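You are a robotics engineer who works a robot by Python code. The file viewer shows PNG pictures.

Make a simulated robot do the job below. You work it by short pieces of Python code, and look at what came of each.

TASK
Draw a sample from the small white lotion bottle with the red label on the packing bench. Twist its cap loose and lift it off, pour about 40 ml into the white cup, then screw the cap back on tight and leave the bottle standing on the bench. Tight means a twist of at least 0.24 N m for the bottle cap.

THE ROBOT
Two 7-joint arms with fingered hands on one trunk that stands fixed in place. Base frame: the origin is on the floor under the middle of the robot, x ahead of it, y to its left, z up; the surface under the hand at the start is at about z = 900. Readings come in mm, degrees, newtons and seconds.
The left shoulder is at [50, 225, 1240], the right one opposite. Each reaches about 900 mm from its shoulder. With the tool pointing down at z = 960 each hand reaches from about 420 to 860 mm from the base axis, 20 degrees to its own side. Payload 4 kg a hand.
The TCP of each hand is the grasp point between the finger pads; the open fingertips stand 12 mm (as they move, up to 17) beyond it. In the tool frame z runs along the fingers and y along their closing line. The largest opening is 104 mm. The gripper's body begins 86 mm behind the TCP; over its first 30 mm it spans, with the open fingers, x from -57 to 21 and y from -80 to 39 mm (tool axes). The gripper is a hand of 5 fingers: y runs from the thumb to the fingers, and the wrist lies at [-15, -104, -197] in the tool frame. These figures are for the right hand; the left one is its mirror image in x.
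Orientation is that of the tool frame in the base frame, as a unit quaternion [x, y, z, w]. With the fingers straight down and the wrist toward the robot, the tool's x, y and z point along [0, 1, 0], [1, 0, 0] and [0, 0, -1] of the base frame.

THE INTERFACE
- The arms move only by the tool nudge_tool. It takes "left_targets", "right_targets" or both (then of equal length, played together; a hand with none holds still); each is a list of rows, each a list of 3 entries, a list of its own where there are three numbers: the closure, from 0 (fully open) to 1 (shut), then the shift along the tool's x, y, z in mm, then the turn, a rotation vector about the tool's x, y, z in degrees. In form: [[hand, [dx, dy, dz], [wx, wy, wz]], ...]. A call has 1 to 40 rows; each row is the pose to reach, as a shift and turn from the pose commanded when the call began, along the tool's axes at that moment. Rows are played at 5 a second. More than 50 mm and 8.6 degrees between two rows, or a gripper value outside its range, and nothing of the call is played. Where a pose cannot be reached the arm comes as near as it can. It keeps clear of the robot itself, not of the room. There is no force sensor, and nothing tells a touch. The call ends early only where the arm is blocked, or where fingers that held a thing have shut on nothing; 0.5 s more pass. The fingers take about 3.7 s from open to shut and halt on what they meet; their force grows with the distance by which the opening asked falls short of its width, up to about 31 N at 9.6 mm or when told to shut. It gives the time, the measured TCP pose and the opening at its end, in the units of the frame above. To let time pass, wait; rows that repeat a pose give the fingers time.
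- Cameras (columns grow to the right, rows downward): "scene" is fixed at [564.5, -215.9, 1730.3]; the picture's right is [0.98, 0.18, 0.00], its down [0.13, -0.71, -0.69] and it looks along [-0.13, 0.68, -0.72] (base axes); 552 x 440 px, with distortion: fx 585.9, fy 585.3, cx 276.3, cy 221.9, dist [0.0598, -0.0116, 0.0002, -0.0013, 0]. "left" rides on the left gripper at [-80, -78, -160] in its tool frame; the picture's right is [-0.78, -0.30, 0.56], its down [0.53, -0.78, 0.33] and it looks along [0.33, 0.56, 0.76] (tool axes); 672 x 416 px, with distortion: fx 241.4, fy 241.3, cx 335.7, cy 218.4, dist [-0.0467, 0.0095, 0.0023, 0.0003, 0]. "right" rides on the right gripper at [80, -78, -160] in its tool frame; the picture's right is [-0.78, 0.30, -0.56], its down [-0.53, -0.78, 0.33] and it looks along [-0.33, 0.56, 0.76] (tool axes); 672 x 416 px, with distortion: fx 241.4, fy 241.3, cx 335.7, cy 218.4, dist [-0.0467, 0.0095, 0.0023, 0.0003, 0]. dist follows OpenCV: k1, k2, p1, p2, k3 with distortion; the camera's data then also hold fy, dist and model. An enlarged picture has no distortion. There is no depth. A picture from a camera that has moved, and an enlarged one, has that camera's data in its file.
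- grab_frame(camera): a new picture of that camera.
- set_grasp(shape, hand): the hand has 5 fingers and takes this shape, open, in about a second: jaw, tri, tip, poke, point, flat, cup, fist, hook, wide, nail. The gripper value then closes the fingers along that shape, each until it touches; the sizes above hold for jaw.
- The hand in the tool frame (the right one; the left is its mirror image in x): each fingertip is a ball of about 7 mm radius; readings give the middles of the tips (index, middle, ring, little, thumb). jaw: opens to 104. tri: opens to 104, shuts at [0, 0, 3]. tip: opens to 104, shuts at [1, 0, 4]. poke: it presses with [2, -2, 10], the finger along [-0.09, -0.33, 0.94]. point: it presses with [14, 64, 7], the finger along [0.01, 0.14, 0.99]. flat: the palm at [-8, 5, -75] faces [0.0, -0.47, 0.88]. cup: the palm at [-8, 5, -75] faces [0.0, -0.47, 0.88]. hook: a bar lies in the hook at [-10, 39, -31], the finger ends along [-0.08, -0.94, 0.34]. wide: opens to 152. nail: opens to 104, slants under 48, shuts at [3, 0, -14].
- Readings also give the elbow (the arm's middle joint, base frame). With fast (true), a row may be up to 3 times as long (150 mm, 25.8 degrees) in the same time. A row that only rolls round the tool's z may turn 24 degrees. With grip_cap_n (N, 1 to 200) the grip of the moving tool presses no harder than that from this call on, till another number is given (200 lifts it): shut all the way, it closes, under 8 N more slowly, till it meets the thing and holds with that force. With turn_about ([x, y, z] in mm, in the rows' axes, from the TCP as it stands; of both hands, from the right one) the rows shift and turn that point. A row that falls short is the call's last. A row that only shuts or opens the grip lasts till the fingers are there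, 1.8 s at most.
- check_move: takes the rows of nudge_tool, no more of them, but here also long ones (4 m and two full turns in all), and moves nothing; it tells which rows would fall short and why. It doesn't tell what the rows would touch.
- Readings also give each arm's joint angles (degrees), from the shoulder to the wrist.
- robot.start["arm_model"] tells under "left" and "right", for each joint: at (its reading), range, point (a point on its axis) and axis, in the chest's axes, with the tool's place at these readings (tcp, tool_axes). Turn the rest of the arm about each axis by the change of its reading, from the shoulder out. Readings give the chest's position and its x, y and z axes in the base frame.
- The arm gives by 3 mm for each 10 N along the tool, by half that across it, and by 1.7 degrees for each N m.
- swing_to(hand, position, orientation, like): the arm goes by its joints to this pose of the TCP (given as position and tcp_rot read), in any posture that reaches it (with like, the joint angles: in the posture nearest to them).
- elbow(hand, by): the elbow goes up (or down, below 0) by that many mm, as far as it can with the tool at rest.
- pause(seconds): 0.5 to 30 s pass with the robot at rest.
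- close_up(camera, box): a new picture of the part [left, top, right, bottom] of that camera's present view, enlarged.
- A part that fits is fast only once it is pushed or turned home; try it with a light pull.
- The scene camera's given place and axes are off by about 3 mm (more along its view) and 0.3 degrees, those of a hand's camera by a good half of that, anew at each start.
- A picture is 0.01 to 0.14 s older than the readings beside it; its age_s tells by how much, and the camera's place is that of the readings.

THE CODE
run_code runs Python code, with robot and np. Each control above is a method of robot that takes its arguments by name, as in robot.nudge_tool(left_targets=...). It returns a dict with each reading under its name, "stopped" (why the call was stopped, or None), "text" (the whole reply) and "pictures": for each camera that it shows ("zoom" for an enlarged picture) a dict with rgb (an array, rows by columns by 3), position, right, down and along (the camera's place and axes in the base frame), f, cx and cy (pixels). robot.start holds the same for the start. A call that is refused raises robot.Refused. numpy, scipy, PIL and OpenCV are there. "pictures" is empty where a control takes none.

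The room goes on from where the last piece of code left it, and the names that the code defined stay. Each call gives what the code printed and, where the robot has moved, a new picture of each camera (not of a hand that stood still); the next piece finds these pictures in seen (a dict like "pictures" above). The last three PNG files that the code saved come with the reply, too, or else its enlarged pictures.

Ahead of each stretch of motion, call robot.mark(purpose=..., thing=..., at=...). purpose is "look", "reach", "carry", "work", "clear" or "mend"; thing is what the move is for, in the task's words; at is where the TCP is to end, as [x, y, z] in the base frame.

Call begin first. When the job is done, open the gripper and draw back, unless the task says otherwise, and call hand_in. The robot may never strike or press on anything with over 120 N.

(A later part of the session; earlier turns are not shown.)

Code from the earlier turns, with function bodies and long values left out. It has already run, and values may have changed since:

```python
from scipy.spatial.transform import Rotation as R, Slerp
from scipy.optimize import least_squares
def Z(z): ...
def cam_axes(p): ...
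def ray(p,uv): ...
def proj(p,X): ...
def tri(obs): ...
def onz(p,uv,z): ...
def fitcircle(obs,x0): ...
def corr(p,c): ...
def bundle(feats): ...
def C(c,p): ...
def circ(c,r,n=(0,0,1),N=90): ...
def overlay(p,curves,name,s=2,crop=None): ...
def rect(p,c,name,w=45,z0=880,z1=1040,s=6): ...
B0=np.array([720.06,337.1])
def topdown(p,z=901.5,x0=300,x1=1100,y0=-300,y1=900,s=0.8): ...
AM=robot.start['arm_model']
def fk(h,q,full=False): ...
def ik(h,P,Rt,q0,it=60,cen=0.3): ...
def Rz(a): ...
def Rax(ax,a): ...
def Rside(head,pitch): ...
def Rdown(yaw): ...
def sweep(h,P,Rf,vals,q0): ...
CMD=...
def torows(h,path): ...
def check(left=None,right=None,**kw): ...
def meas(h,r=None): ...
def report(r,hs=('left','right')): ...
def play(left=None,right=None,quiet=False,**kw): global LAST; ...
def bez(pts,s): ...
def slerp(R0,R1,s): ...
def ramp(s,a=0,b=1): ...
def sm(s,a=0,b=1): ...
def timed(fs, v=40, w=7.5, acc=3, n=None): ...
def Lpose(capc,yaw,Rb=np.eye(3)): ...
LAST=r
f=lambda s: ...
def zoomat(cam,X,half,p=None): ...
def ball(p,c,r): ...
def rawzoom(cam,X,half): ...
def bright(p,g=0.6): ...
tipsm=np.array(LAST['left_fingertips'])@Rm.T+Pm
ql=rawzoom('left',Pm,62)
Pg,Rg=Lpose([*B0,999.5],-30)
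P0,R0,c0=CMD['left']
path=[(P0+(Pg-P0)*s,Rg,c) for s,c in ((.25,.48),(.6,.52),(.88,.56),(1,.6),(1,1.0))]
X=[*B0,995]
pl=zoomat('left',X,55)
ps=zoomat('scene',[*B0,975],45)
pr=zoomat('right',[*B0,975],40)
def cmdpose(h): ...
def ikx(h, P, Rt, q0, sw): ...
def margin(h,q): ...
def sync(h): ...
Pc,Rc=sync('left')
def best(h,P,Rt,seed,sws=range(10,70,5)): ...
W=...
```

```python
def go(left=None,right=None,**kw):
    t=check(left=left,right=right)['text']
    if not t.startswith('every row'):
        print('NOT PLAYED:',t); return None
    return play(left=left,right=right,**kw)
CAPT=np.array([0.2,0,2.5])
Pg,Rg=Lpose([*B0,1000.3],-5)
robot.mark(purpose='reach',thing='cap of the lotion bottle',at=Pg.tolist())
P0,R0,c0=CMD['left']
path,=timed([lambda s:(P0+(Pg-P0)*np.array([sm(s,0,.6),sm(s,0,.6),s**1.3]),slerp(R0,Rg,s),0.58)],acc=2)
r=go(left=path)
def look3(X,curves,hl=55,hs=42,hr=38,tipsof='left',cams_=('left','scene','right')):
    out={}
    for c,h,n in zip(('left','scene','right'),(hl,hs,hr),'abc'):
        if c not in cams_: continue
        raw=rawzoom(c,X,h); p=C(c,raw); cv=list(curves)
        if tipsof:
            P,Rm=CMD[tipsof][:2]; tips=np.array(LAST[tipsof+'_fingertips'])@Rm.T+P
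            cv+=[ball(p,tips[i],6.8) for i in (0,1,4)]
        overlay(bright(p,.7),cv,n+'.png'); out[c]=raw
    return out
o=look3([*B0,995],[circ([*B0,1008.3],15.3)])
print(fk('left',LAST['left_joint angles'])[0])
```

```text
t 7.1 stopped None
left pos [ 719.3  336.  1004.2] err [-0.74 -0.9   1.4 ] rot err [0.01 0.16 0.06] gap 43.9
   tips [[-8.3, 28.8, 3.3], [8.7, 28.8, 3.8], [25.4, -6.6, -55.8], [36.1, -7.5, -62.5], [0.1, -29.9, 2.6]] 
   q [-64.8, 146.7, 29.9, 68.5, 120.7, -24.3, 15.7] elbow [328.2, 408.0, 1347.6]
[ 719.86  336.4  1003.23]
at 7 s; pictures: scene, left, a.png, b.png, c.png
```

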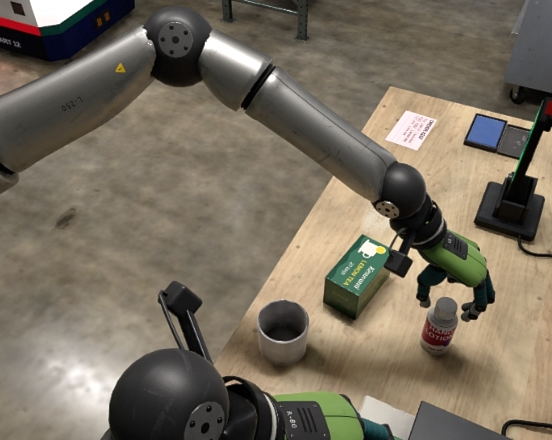

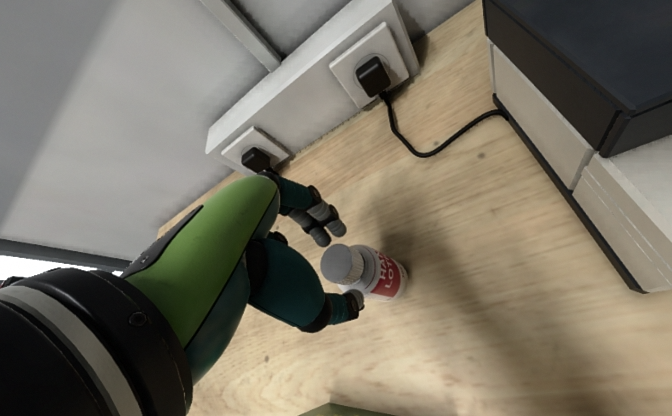

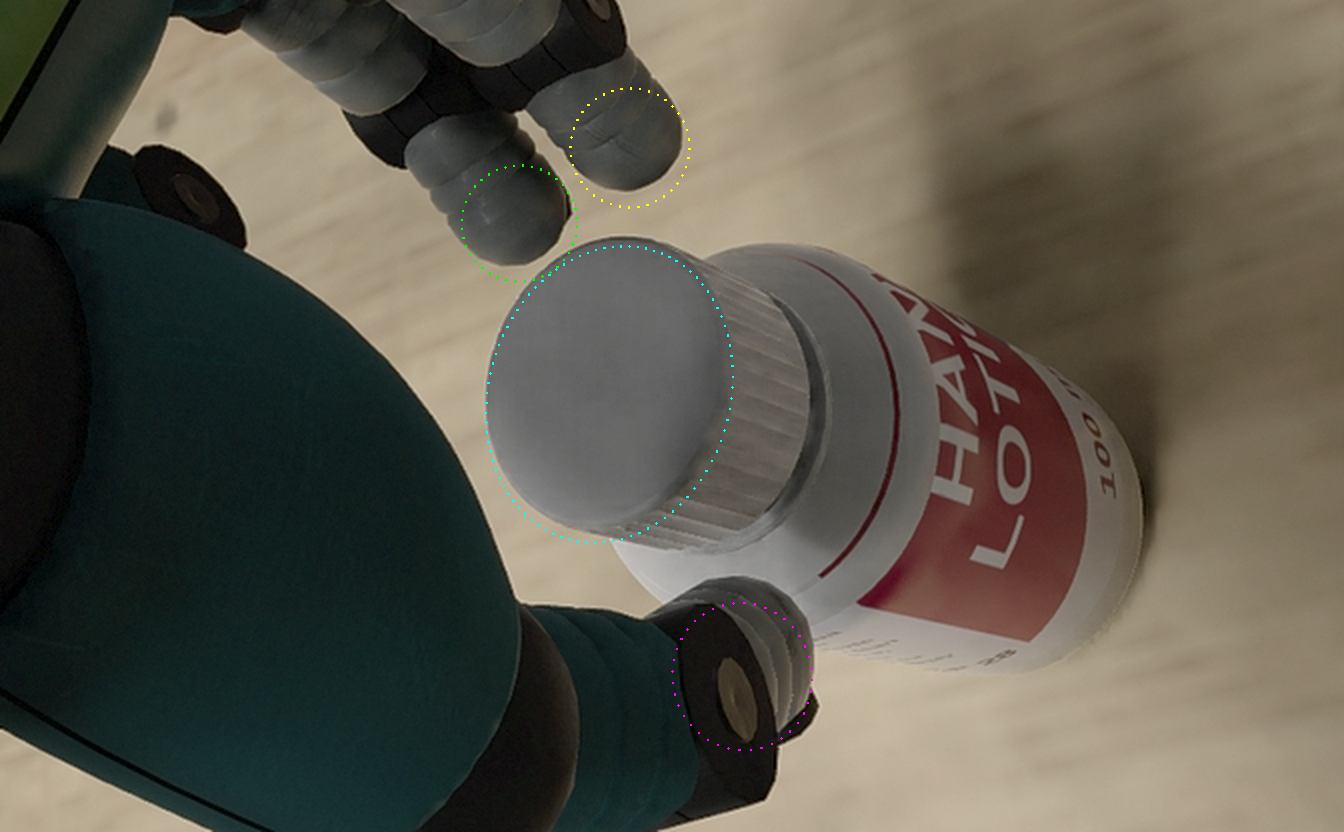

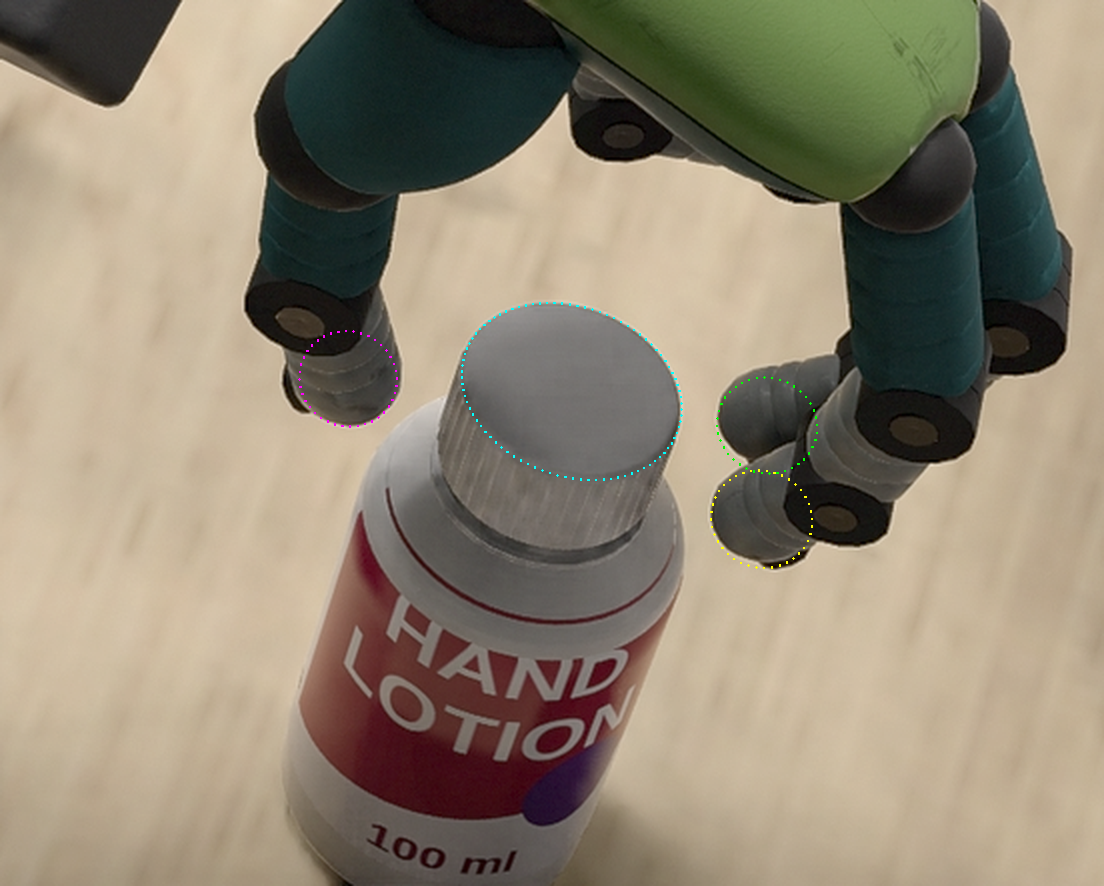

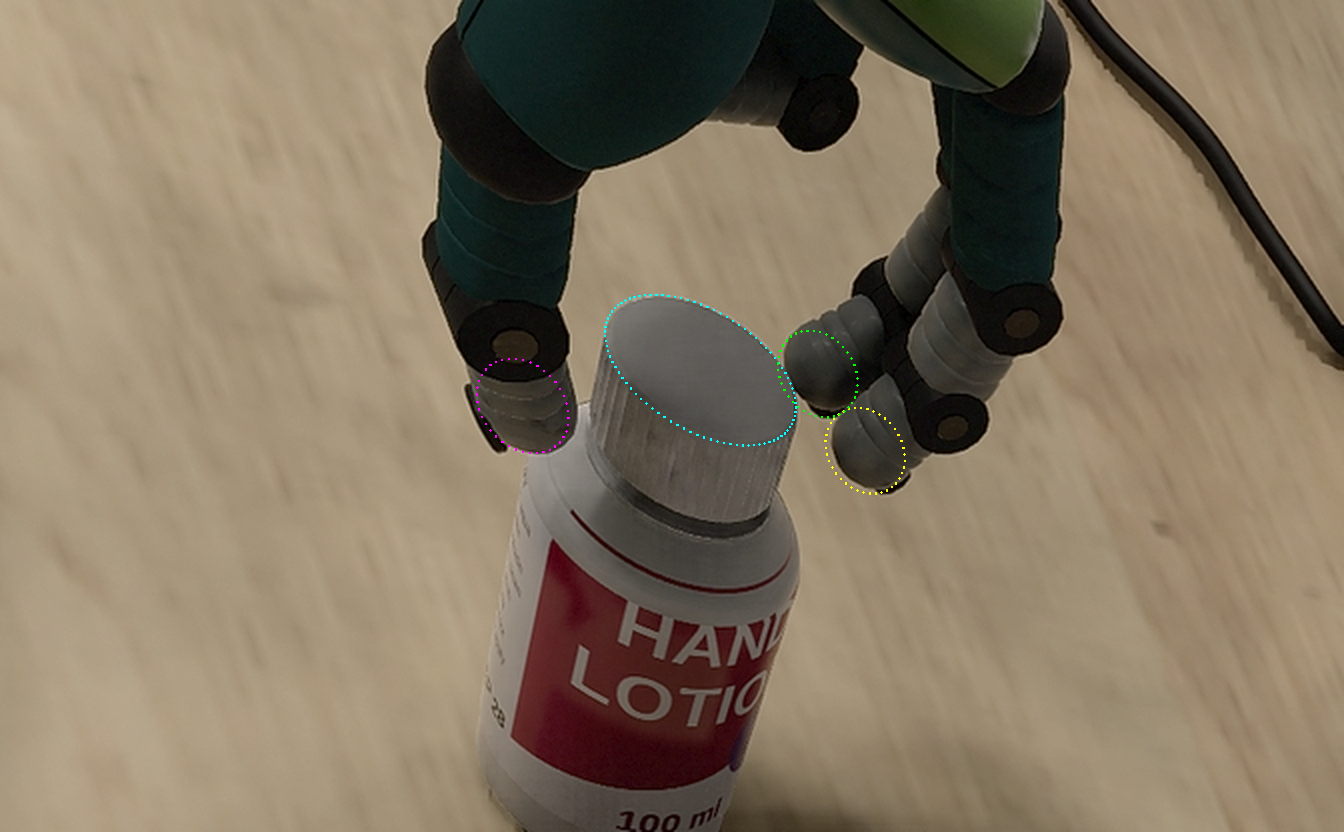

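```python
P0,R0,_=CMD['left']
r=go(left=[(P0,R0,1.0)])
o=look3([*B0,975],[circ([*B0,1008.3],15.3),circ([*B0,904.5],23)],hs=45,hr=42)
```

```text
t 8.8 stopped None
left pos [ 719.   336.1 1003.9] err [-1.04 -0.8   1.1 ] rot err [ 0.01  0.16 -0.11] gap 22.1
   tips [[-9.2, 18.0, 4.0], [8.8, 19.5, 4.3], [25.4, -7.6, -60.4], [35.5, -7.3, -66.6], [-0.8, -17.6, 2.7]] 
   q [-64.8, 146.7, 29.9, 68.5, 120.8, -24.3, 15.5] elbow [328.2, 408.0, 1347.6]
at 9 s; pictures: scene, left, a.png, b.png, c.png
```

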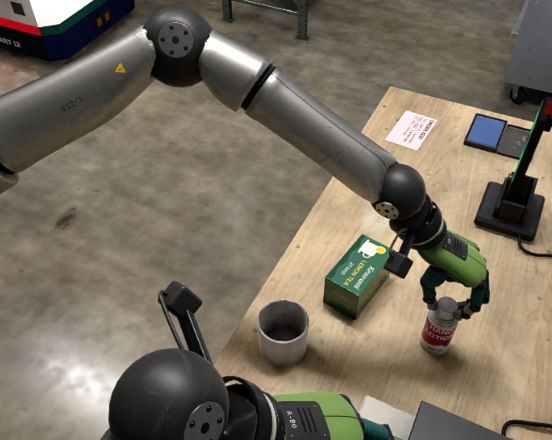

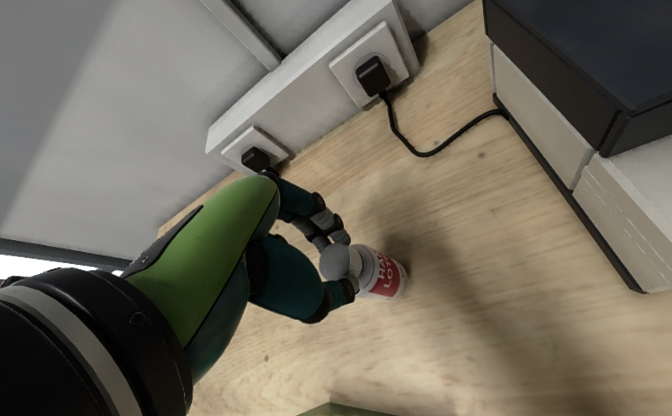

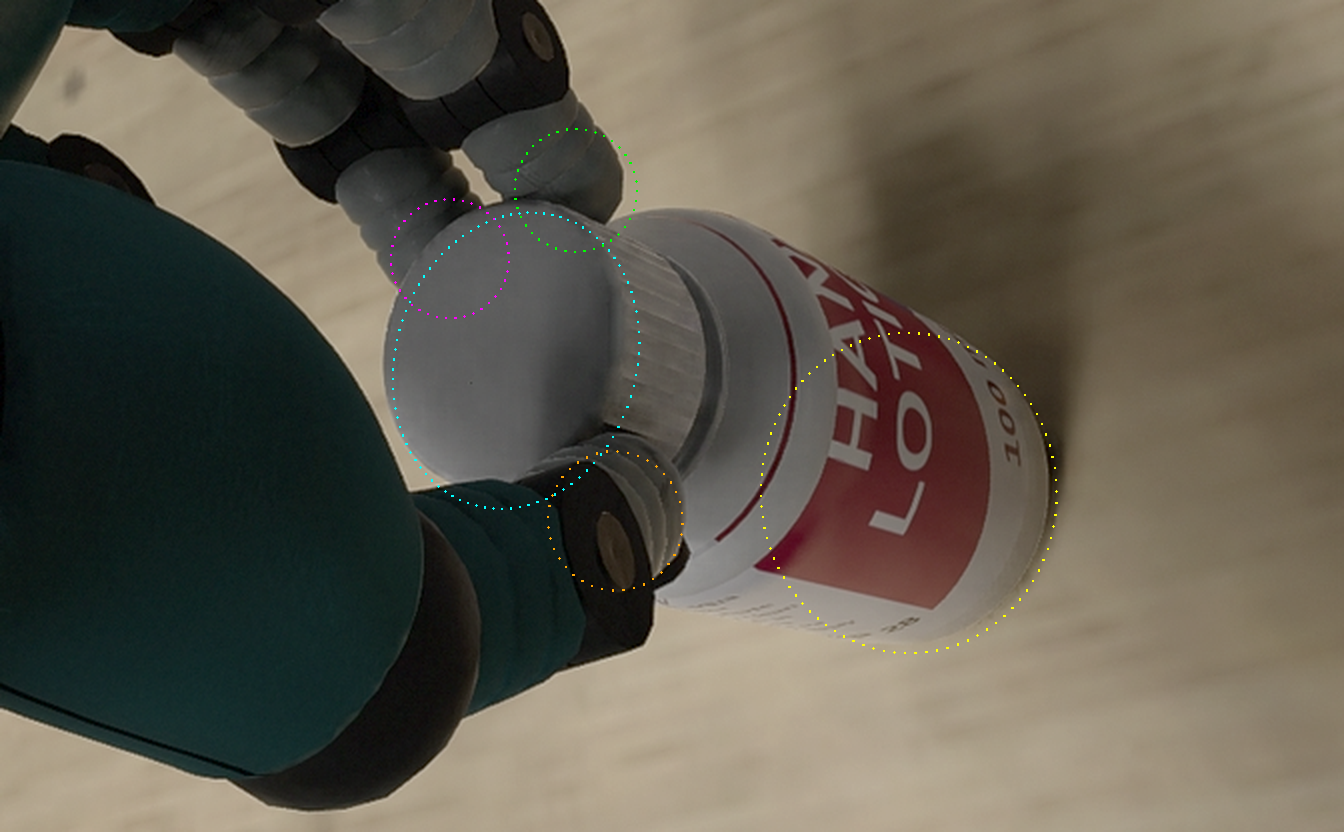

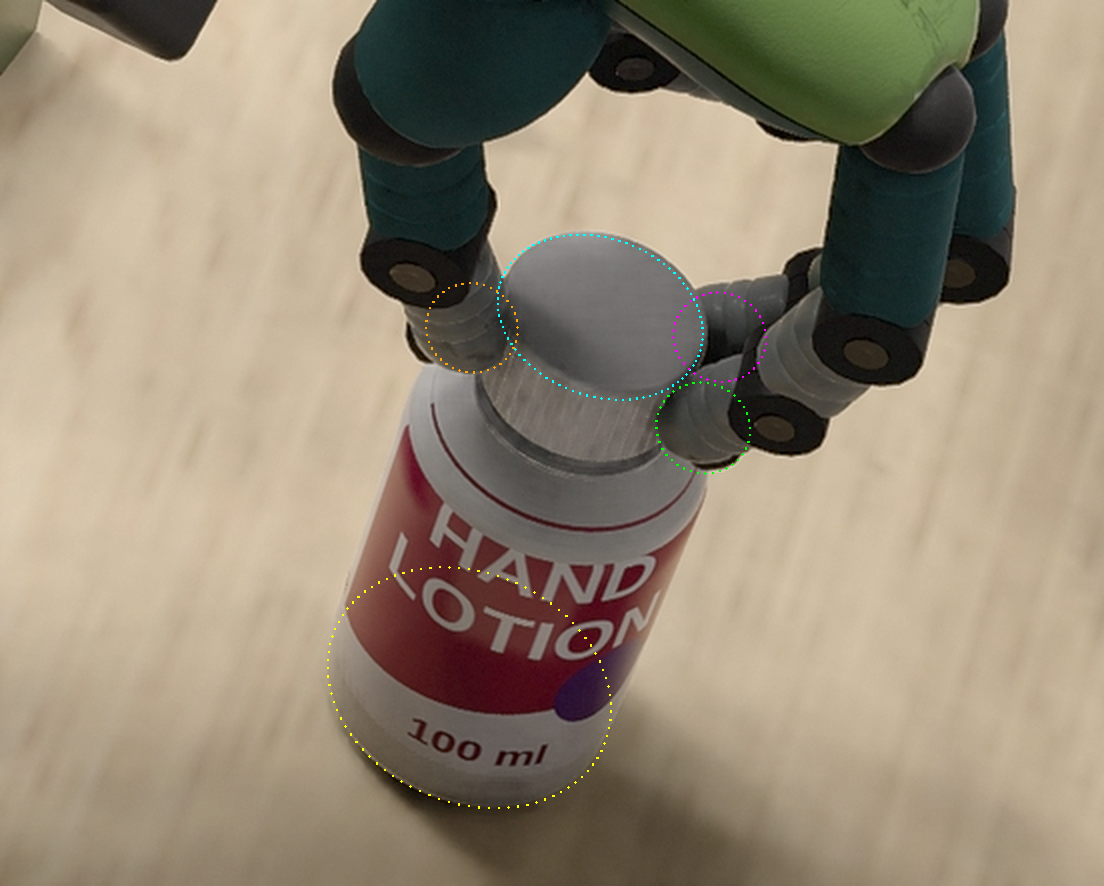

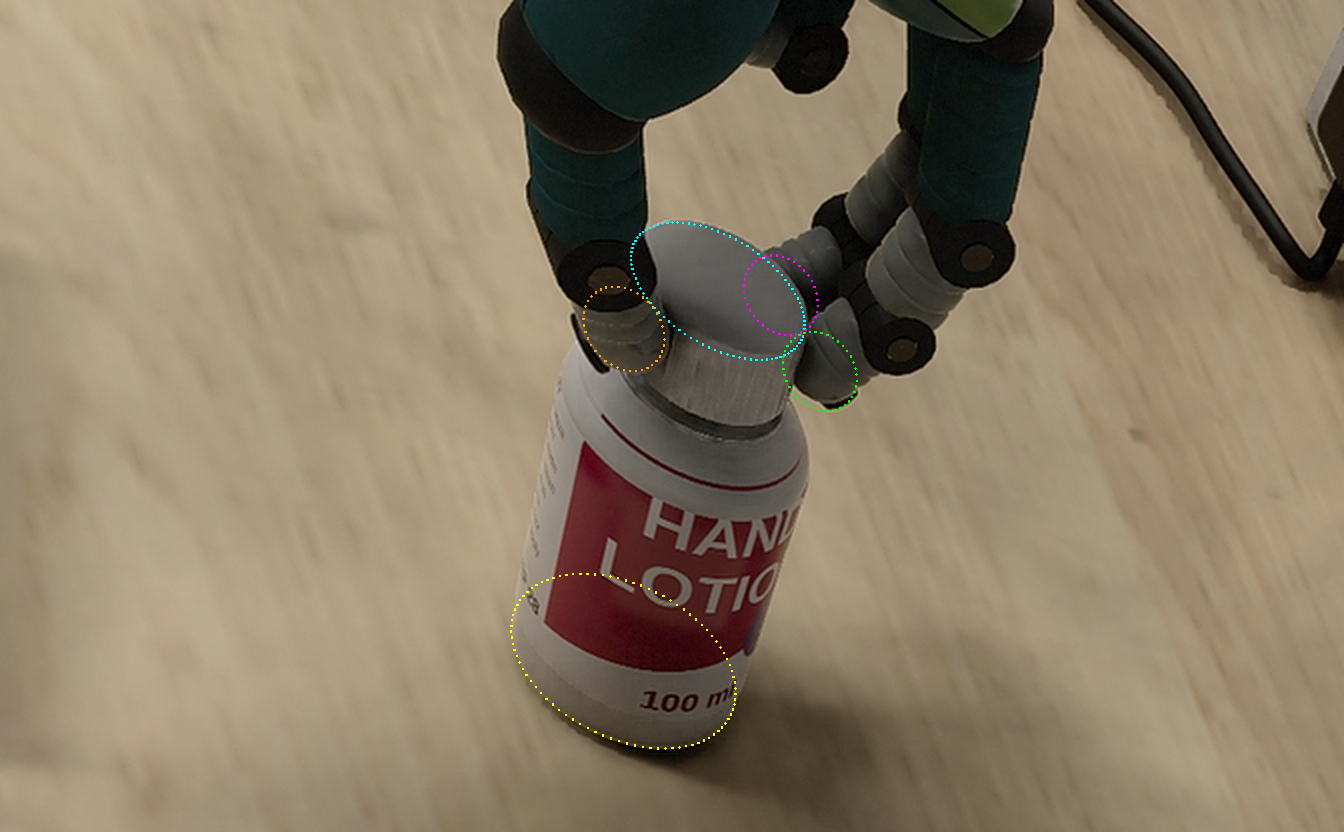

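```python
def Rhold(head): return Rz(head)@np.array([[0,0,1],[0,-1,0],[1,0,0.]]).T
Wc=np.array([440,195,1085.])   # cap middle at the work place
HG=Wc-[0,0,47]                 # right TCP: 52 mm above the bottle's base
for head in (60,75,90):
    q=[20,10,-50,110,0,0,0]
    for sw in (-75,-60,-45,-30,-15):
        q,e=ikx('right',HG,Rhold(head),q,sw); print(head,sw,q.round(),round(e,2),int(margin('right',q)),fk('right',q,True)[2][3].round())
HEAD=80
PL0,RL0,_=CMD['left']; PR0,RR0,_=CMD['right']
CAPT=np.array([0.2,0.5,3.0])
PL1,RL1=Lpose(Wc,-135)
RR1=Rhold(HEAD); PR1=HG-RR1[:,2]*60
fl=lambda s:(bez([PL0,PL0+[0,0,130],[600,260,1105],PL1],s),Rdown(-5-130*ramp(s,.12,1)),1.0)
fr=lambda s:(bez([PR0,[480,-40,1120],PR1-RR1[:,2]*110,PR1],s),slerp(RR0,RR1,ramp(s,0,.9)),0.12*ramp(s,.5,1))
pl_,pr_=timed([fl,fr],v=35); print(len(pl_)); print(check(left=pl_,right=pr_)['text'])
ys=list(range(-135,91,15))
print(check(left=pl_+[(*Lpose(Wc,y),1) for y in ys],right=pr_+[(HG,RR1,0.55)]*len(ys))['text'])
```

```text
60 -75 [ 14.   1. -65. 110. 125.  52. -32.] 0.0 23 [ 142. -211.  902.]
60 -60 [ 25.   5. -74. 110. 129.  62. -23.] 0.0 27 [ 203. -236.  925.]
60 -45 [ 37.   7. -85. 110. 133.  72. -14.] 0.0 30 [ 261. -248.  961.]
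60 -30 [ 49.   7. -95. 110. 139.  80.  -5.] 0.0 24 [ 312. -248. 1009.]
60 -15 [  61.    5. -106.  110.  146.   88.    5.] 0.0 17 [ 353. -235. 1064.]
75 -75 [ 12.   4. -56. 112. 149.  34. -50.] 0.0 15 [ 136. -235.  900.]
75 -60 [ 23.  10. -66. 112. 143.  41. -32.] 0.0 21 [ 194. -269.  923.]
75 -45 [ 35.  14. -78. 112. 140.  49. -18.] 0.0 23 [ 250. -291.  960.]
75 -30 [ 47.  15. -90. 112. 141.  57.  -6.] 0.0 23 [ 302. -298. 1008.]
75 -15 [  60.   14. -102.  112.  143.   65.    6.] 0.0 20 [ 345. -292. 1063.]
90 -75 [ 13.   5. -47. 110.  17. -25.  88.] 0.0 28 [ 142. -241.  902.]
90 -60 [ 22.  12. -58. 110.  -3. -23. 119.] 0.0 33 [ 192. -283.  925.]
90 -45 [ 34.  18. -70. 110. -22. -26. 148.] 0.0 23 [ 243. -314.  961.]
90 -30 [ 46.  21. -83. 110. -34. -32. 171.] 0.0 0 [ 292. -330. 1009.]
90 -15 [ 59.  21. -96. 110. -40. -40. 188.] 0.0 -16 [ 334. -330. 1064.]
23
every row is in reach
left fingertips at the last pose, as now bent (base frame): [[421.0, 189.0, 1085.0], [433.0, 175.0, 1085.0], [463.0, 183.0, 1149.0], [471.0, 175.0, 1156.0], [452.0, 209.0, 1086.0]]
right fingertips at the last pose, as now bent (base frame): [[487.0, 129.0, 1044.0], [488.0, 130.0, 1027.0], [488.0, 126.0, 1010.0], [482.0, 107.0, 995.0], [372.0, 148.0, 1038.0]]
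every row is in reach
left fingertips at the last pose, as now bent (base frame): [[449.0, 212.0, 1085.0], [431.0, 213.0, 1085.0], [415.0, 187.0, 1149.0], [404.0, 187.0, 1156.0], [441.0, 176.0, 1086.0]]
right fingertips at the last pose, as now bent (base frame): [[498.0, 188.0, 1044.0], [499.0, 189.0, 1027.0], [498.0, 185.0, 1010.0], [493.0, 166.0, 995.0], [382.0, 207.0, 1038.0]]
at 9 s; pictures: scene
```

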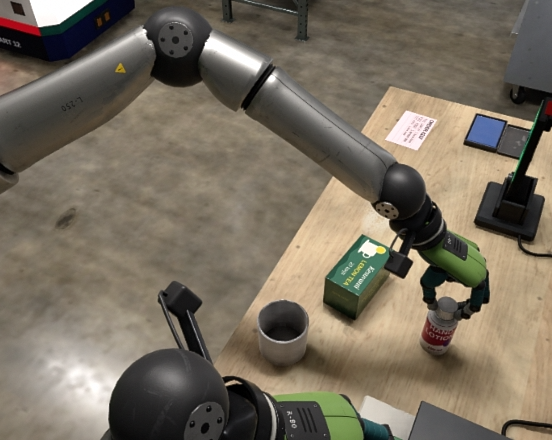

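```python
HEAD=75; RR1=Rhold(HEAD); PR1=HG-RR1[:,2]*55
pl_,pr_=timed([fl,fr],v=35)
LIPT=np.array([52,0,14.])
def pourpose(lip,head,tilt):
    Rt=Rz(head)@Rax([0,1,0],tilt)@Rhold(0); return np.array(lip,float)-Rt@LIPT,Rt
Lw=(*Lpose([420,470,1130],45),1)
pp=[(HG,RR1,1)]+[(*pourpose([480,280,z],h,t),1) for z,h,t in ((1070,95,25),(1020,115,50),(990,120,75),(990,120,95))]
print(check(left=pl_+[(*Lpose(Wc,-45),1),(*Lpose(Wc,45),1),Lw]+[Lw]*5,right=pr_+[(HG,RR1,1)]*3+pp)['text'])
robot.mark(purpose='carry',thing='lotion bottle',at=PL1.tolist())
r=go(left=pl_,right=pr_)
def bottle_curves(capc,u=(0,0,1)):
    u=np.array(u,float); return [circ(capc+u*h,r_,u) for h,r_ in ((8.3,15.3),(-8,15.7),(-27,23),(-95.5,23))]
o=look3(Wc-[0,0,40],bottle_curves(Wc),hl=60,hs=55,hr=85,tipsof=None)
```

```text
every row is in reach
left fingertips at the last pose, as now bent (base frame): [[439.0, 476.0, 1129.0], [427.0, 489.0, 1129.0], [398.0, 482.0, 1194.0], [390.0, 490.0, 1201.0], [408.0, 456.0, 1131.0]]
right fingertips at the last pose, as now bent (base frame): [[553.0, 270.0, 1005.0], [562.0, 256.0, 1005.0], [570.0, 241.0, 1011.0], [575.0, 229.0, 1031.0], [454.0, 207.0, 1006.0]]
t 14.0 stopped None
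left pos [ 438.1  195.2 1089. ] err [-2.11 -0.29  1.  ] rot err [-0.21  0.09 -0.18] gap 19.8
   tips [[-8.9, 15.7, 2.8], [11.6, 16.5, 2.7], [24.9, -4.4, -66.3], [36.8, -5.4, -70.2], [-7.1, -17.1, 2.5]] 
   q [-62.5, 132.8, 59.5, 97.8, 144.8, -81.6, -98.0] elbow [276.0, 468.7, 1344.7]
right pos [ 425.6  140.5 1036.6] err [-0.16 -1.37 -1.4 ] rot err [ 0.   -0.   -0.29] gap 90.7
   tips [[5.5, 52.3, 3.8], [-11.0, 53.6, 4.4], [-27.1, 53.8, 0.2], [-42.6, 52.9, -17.4], [0.1, -53.2, 2.6]] 
   q [0.5, 5.3, -45.3, 120.7, -15.8, -28.9, 108.1] elbow [68.9, -243.7, 891.2]
at 14 s; pictures: scene, right, left, a.png, b.png, c.png
```

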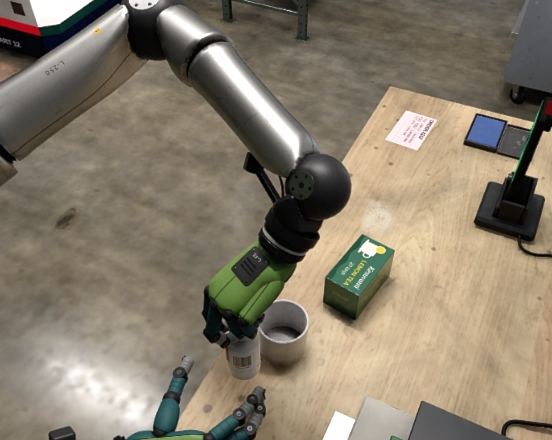

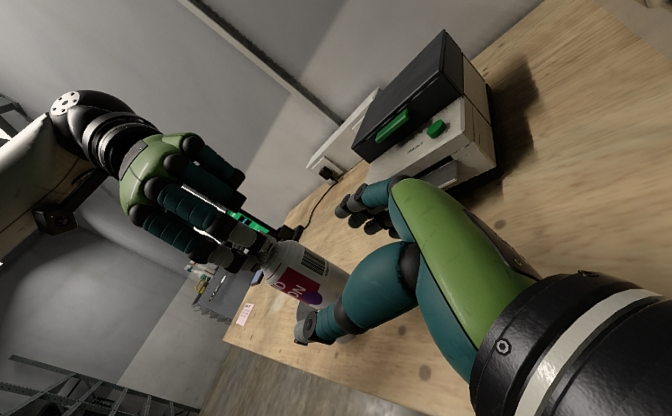

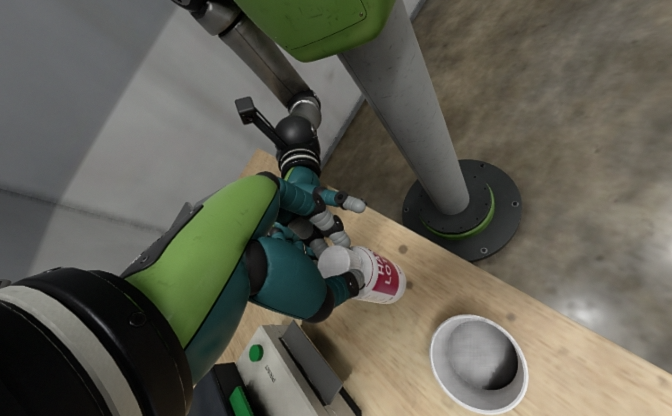

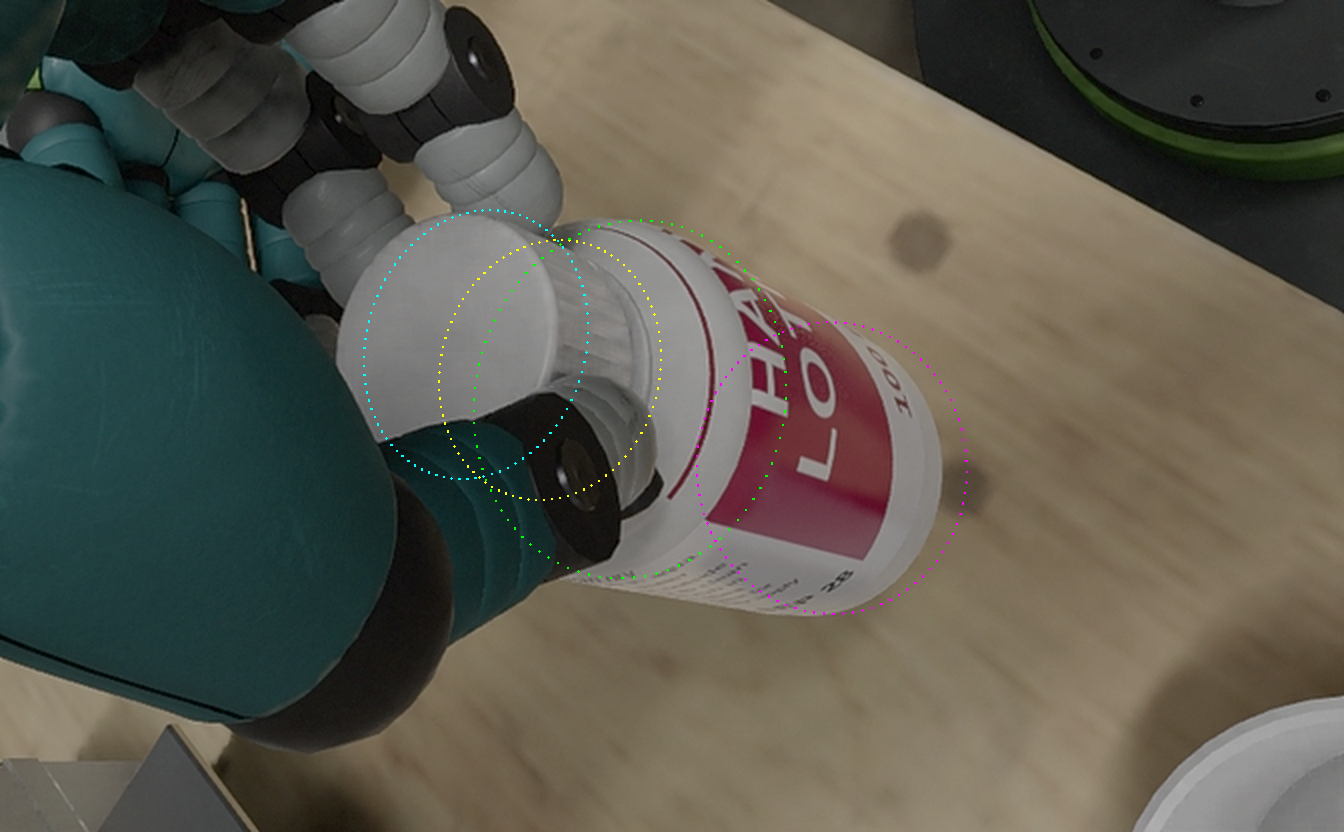

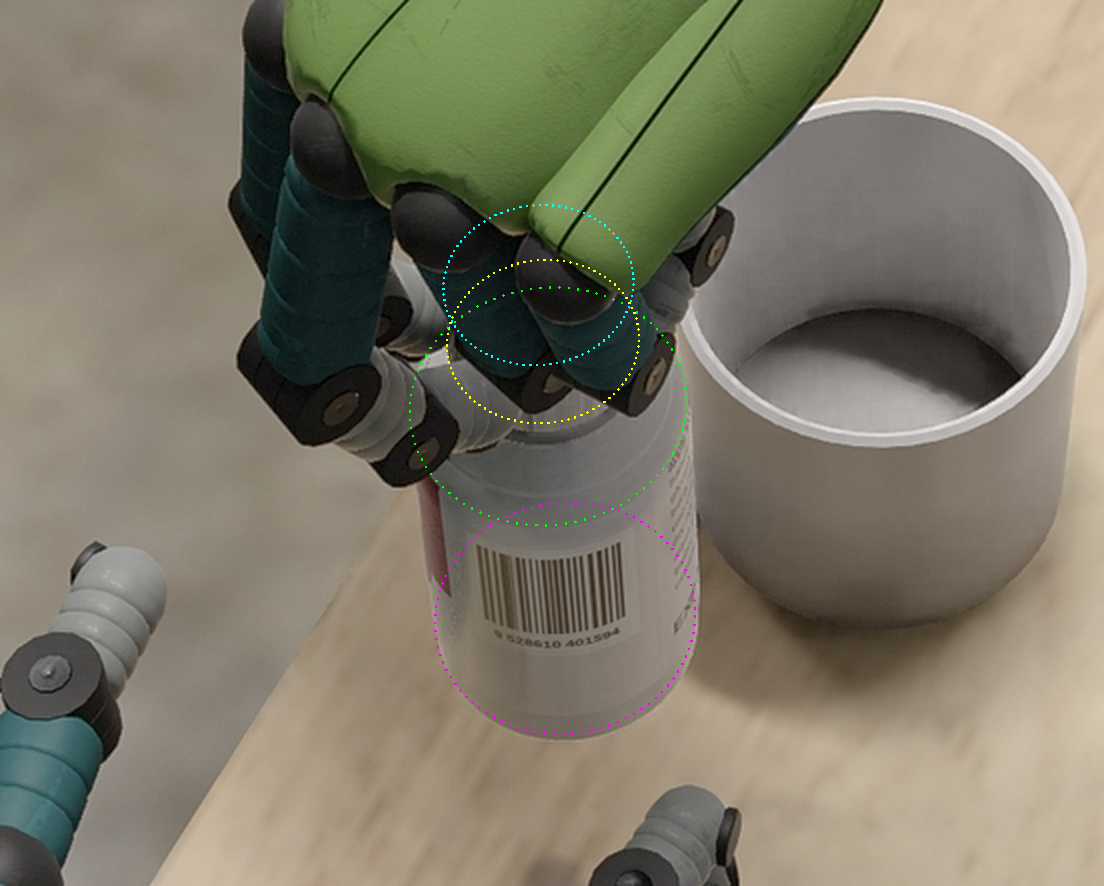

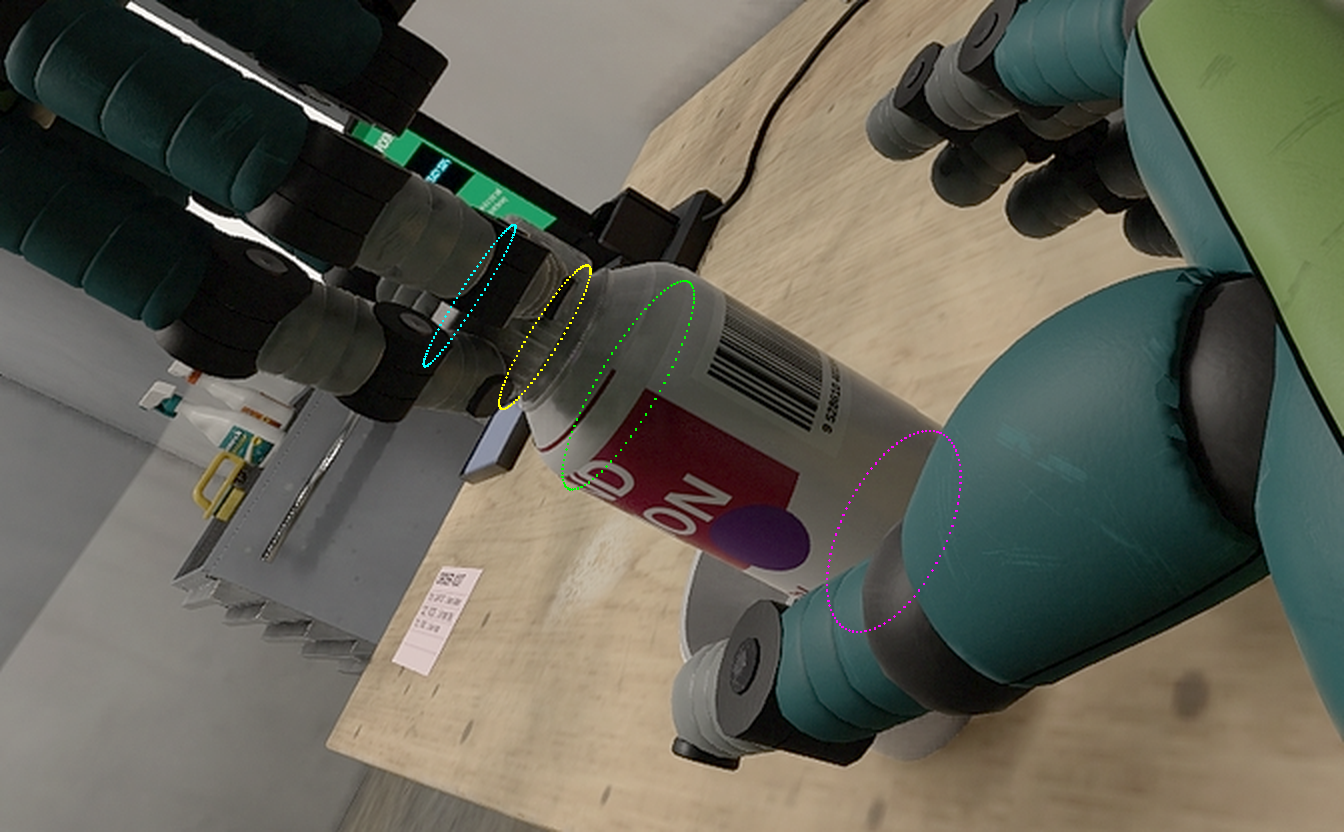

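```python
def sync2(h,c=(0,0,30),w=(40,40,30)):
    key=h+' fingertips at the last pose, as now bent (base frame)'
    tips=np.array(LAST[h+'_fingertips']); R0=CMD[h][1]; A=[];Bq=[]
    rng=np.random.default_rng(1)
    for i in range(30):
        d=R0.T@(rng.uniform(-1,1,3)*w+c)
        r=robot.check_move(**{h+'_targets':[[CMD[h][2],d.tolist(),[0,0,0]]]})
        if not r['text'].startswith('every row'): continue
        A+=list(tips+d); Bq+=r[key]
    A=np.array(A);Bq=np.array(Bq)
    rot,rs=R.align_vectors(Bq-Bq.mean(0),A-A.mean(0)); P=Bq.mean(0)-rot.apply(A.mean(0))
    print(h,len(A),'rms',rs/np.sqrt(len(A)),P,P-CMD[h][0],np.degrees(R.from_matrix(rot.as_matrix()@R0.T).as_rotvec()))
    return P,rot.as_matrix()
for h in ('left','right'):
    P,Rm=fk(h,LAST[h+'_joint angles']); print(h,'fk err',P-CMD[h][0],np.degrees(R.from_matrix(Rm@CMD[h][1].T).as_rotvec()))
Pc,Rc=sync2('left')
PRg=np.array([440.8,194.3,1038])-RR1[:,2]*2.0
robot.mark(purpose='reach',thing='lotion bottle',at=PRg.tolist())
P0,R0,c0=CMD['right']
path,=timed([lambda s:(P0+(PRg-P0)*s,RR1,c0+(0.4-c0)*s)],v=18,acc=2)
r=go(right=path); report(r,['left'])
o=look3(Wc-[0,0,45],bottle_curves(Wc),hl=70,hs=55,hr=85,tipsof='right')
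```

```text
left fk err [-1.28 -0.13  1.69] [-0.13  0.11 -0.17]
right fk err [-0.44 -0.12 -0.1 ] [-0.05  0.15 -0.2 ]
left 150 rms 0.735852830299098 [ 440.47  194.86 1088.74] [ 0.26 -0.63  0.74] [-0.16  0.12  0.17]
t 15.5 stopped None
right pos [ 441.7  191.9 1038.2] err [ 1.42 -0.47  0.2 ] rot err [-0.03  0.18 -0.22] gap 61.4
   tips [[5.2, 37.2, 3.6], [-10.7, 38.4, 4.9], [-27.1, 38.8, 0.0], [-42.6, 41.0, -12.9], [-0.1, -37.8, 3.4]] 
   q [4.4, -1.6, -48.3, 112.6, -22.0, -29.1, 111.9] elbow [90.6, -200.4, 892.3]
t 15.5 stopped None
left pos [ 438.4  194.9 1089.5] err [-1.81 -0.59  1.5 ] rot err [-0.21  0.09 -0.03] gap 19.2
   tips [[-9.1, 14.4, 2.8], [16.3, 17.1, 3.0], [24.9, -4.4, -66.3], [36.8, -5.4, -70.2], [-5.4, -12.6, 2.2]] 
   q [-62.5, 132.8, 59.5, 97.8, 144.8, -81.6, -97.9] elbow [277.4, 471.1, 1347.0]
at 16 s; pictures: scene, right, a.png, b.png, c.png
```

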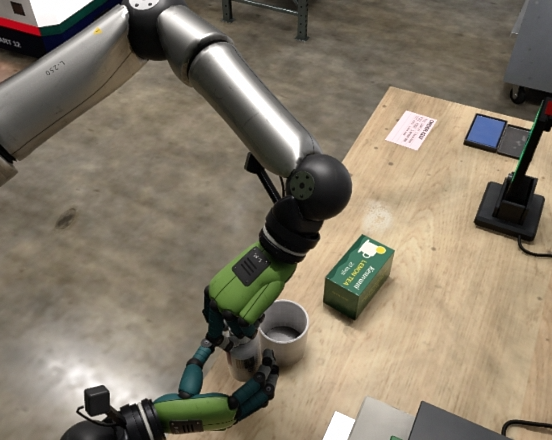

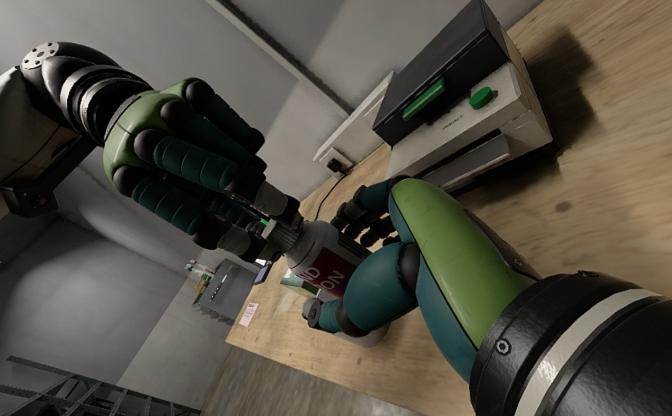

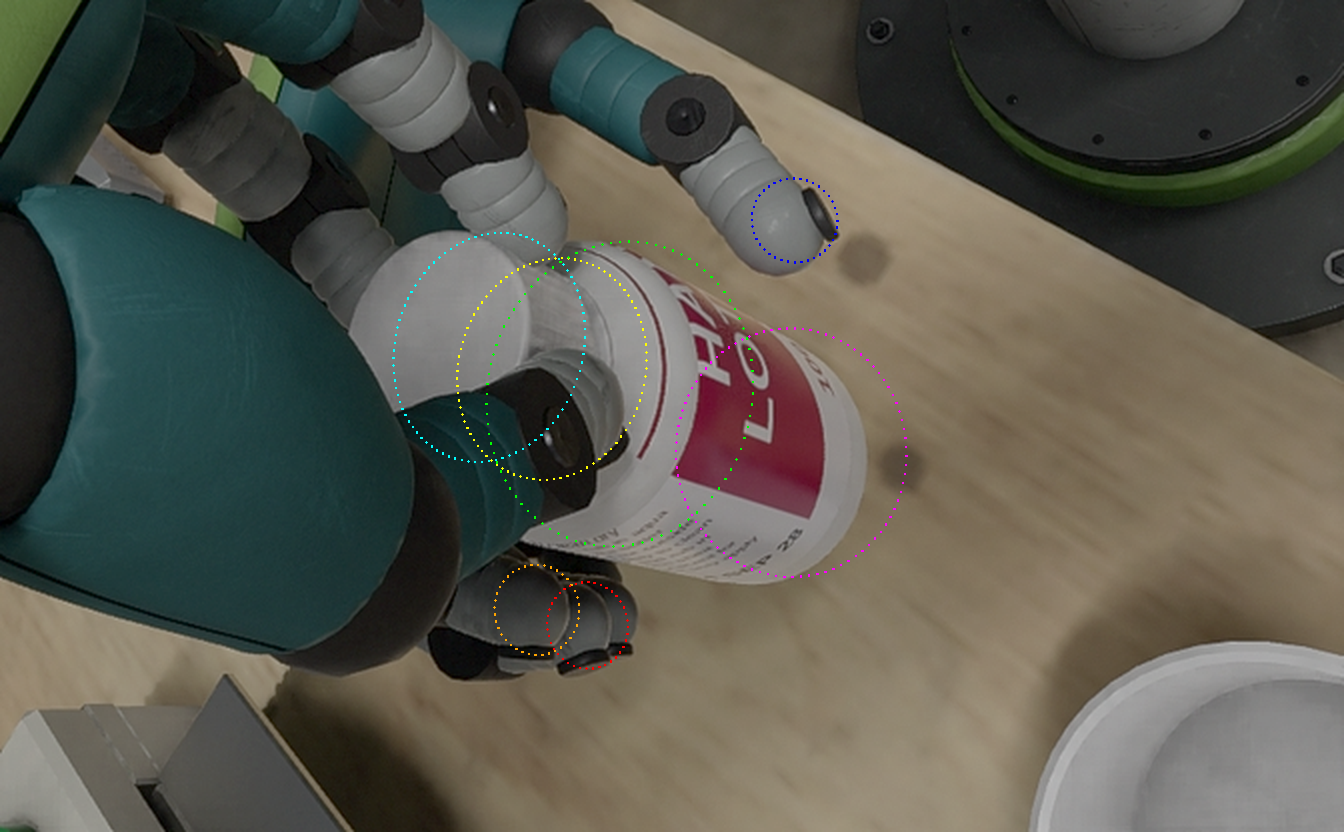

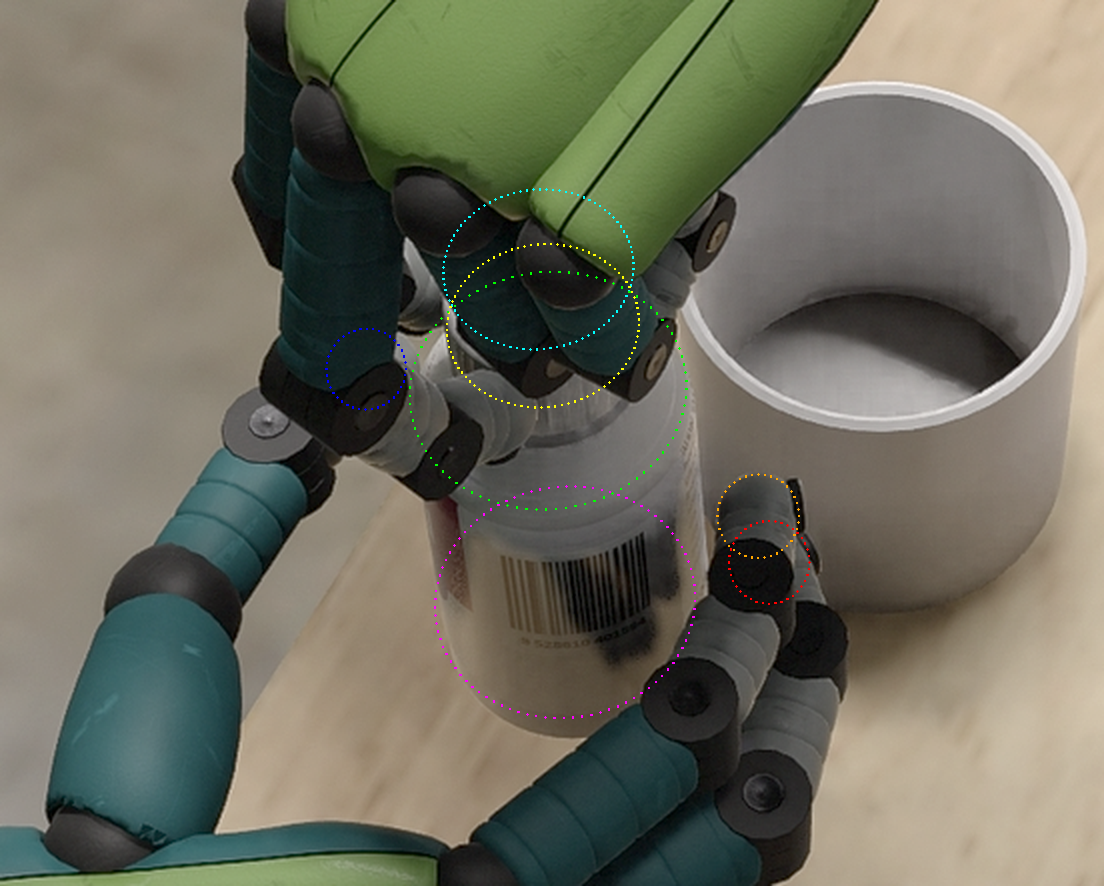

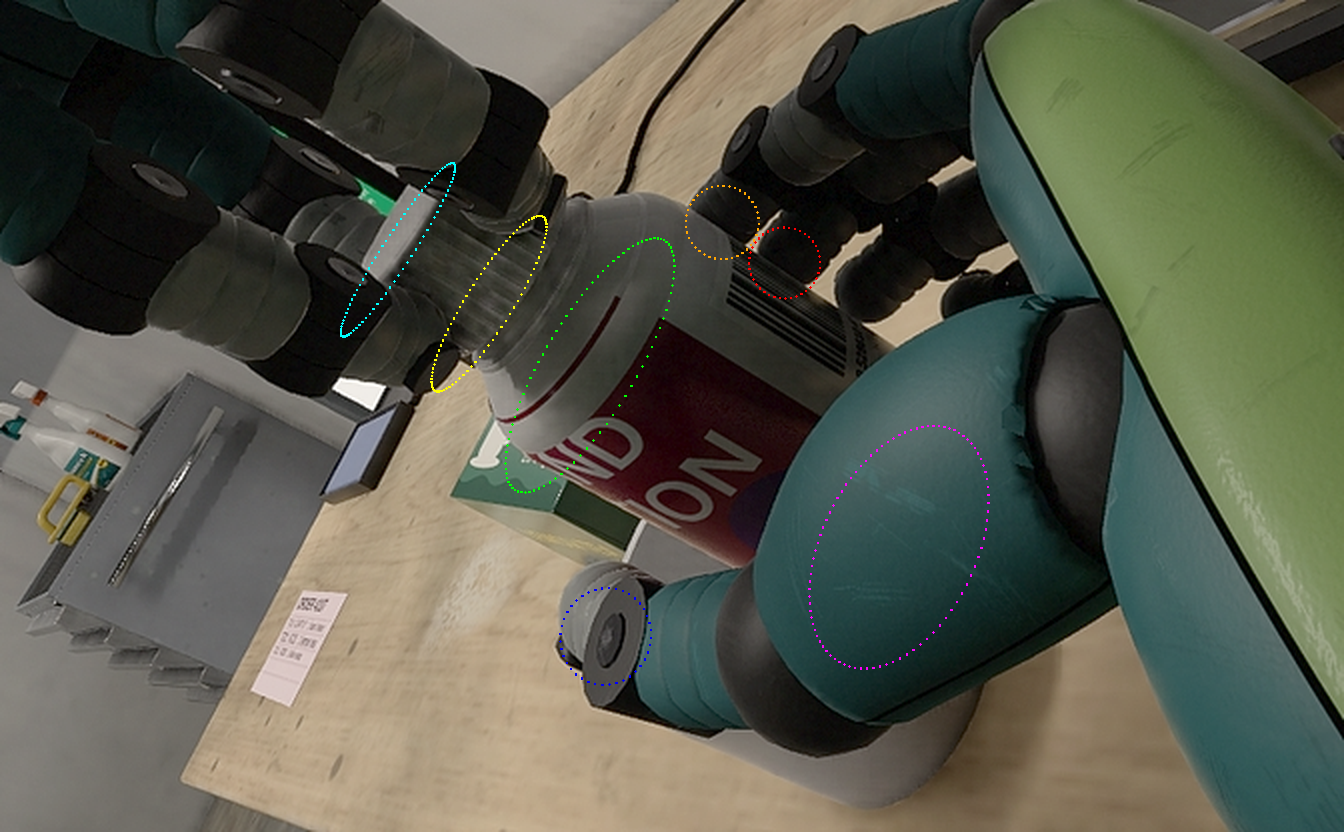

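```python
PRg=np.array([442.5,191.0,1038])-RR1[:,2]*2.0
robot.mark(purpose='reach',thing='lotion bottle',at=PRg.tolist())
Lh=tuple(CMD['left'])
r=play(right=[(PRg,RR1,0.52),(PRg,RR1,1.0)],left=[Lh,Lh],grip_cap_n=16)
Wb=np.array([442.5,191,1085.7])
o=look3(Wc-[0,0,45],bottle_curves(Wb),hl=70,hs=55,hr=85,tipsof='right')
```

```text
t 17.1 stopped None
left pos [ 439.8  196.  1090.1] err [-0.41  0.51  2.1 ] rot err [-0.21  0.09 -0.18] gap 22.2
   tips [[-8.7, 11.7, 2.1], [9.9, 22.2, 3.5], [24.9, -4.4, -66.3], [36.8, -5.4, -70.2], [3.3, -16.5, 2.4]] 
   q [-62.5, 132.8, 59.5, 97.7, 144.8, -81.6, -98.0] elbow [277.4, 471.1, 1347.0]
right pos [ 441.4  188.1 1037.7] err [-0.58 -0.97 -0.3 ] rot err [-0.05  0.06 -0.11] gap 39.6
   tips [[6.2, 25.6, 4.7], [-10.9, 25.6, 4.5], [-27.2, 24.4, -0.2], [-42.8, 23.3, -12.1], [0.5, -28.9, 3.1]] 
   q [4.6, -0.9, -48.1, 113.1, -21.3, -29.2, 111.7] elbow [90.1, -203.9, 890.2]
at 17 s; pictures: scene, right, a.png, b.png, c.png
```

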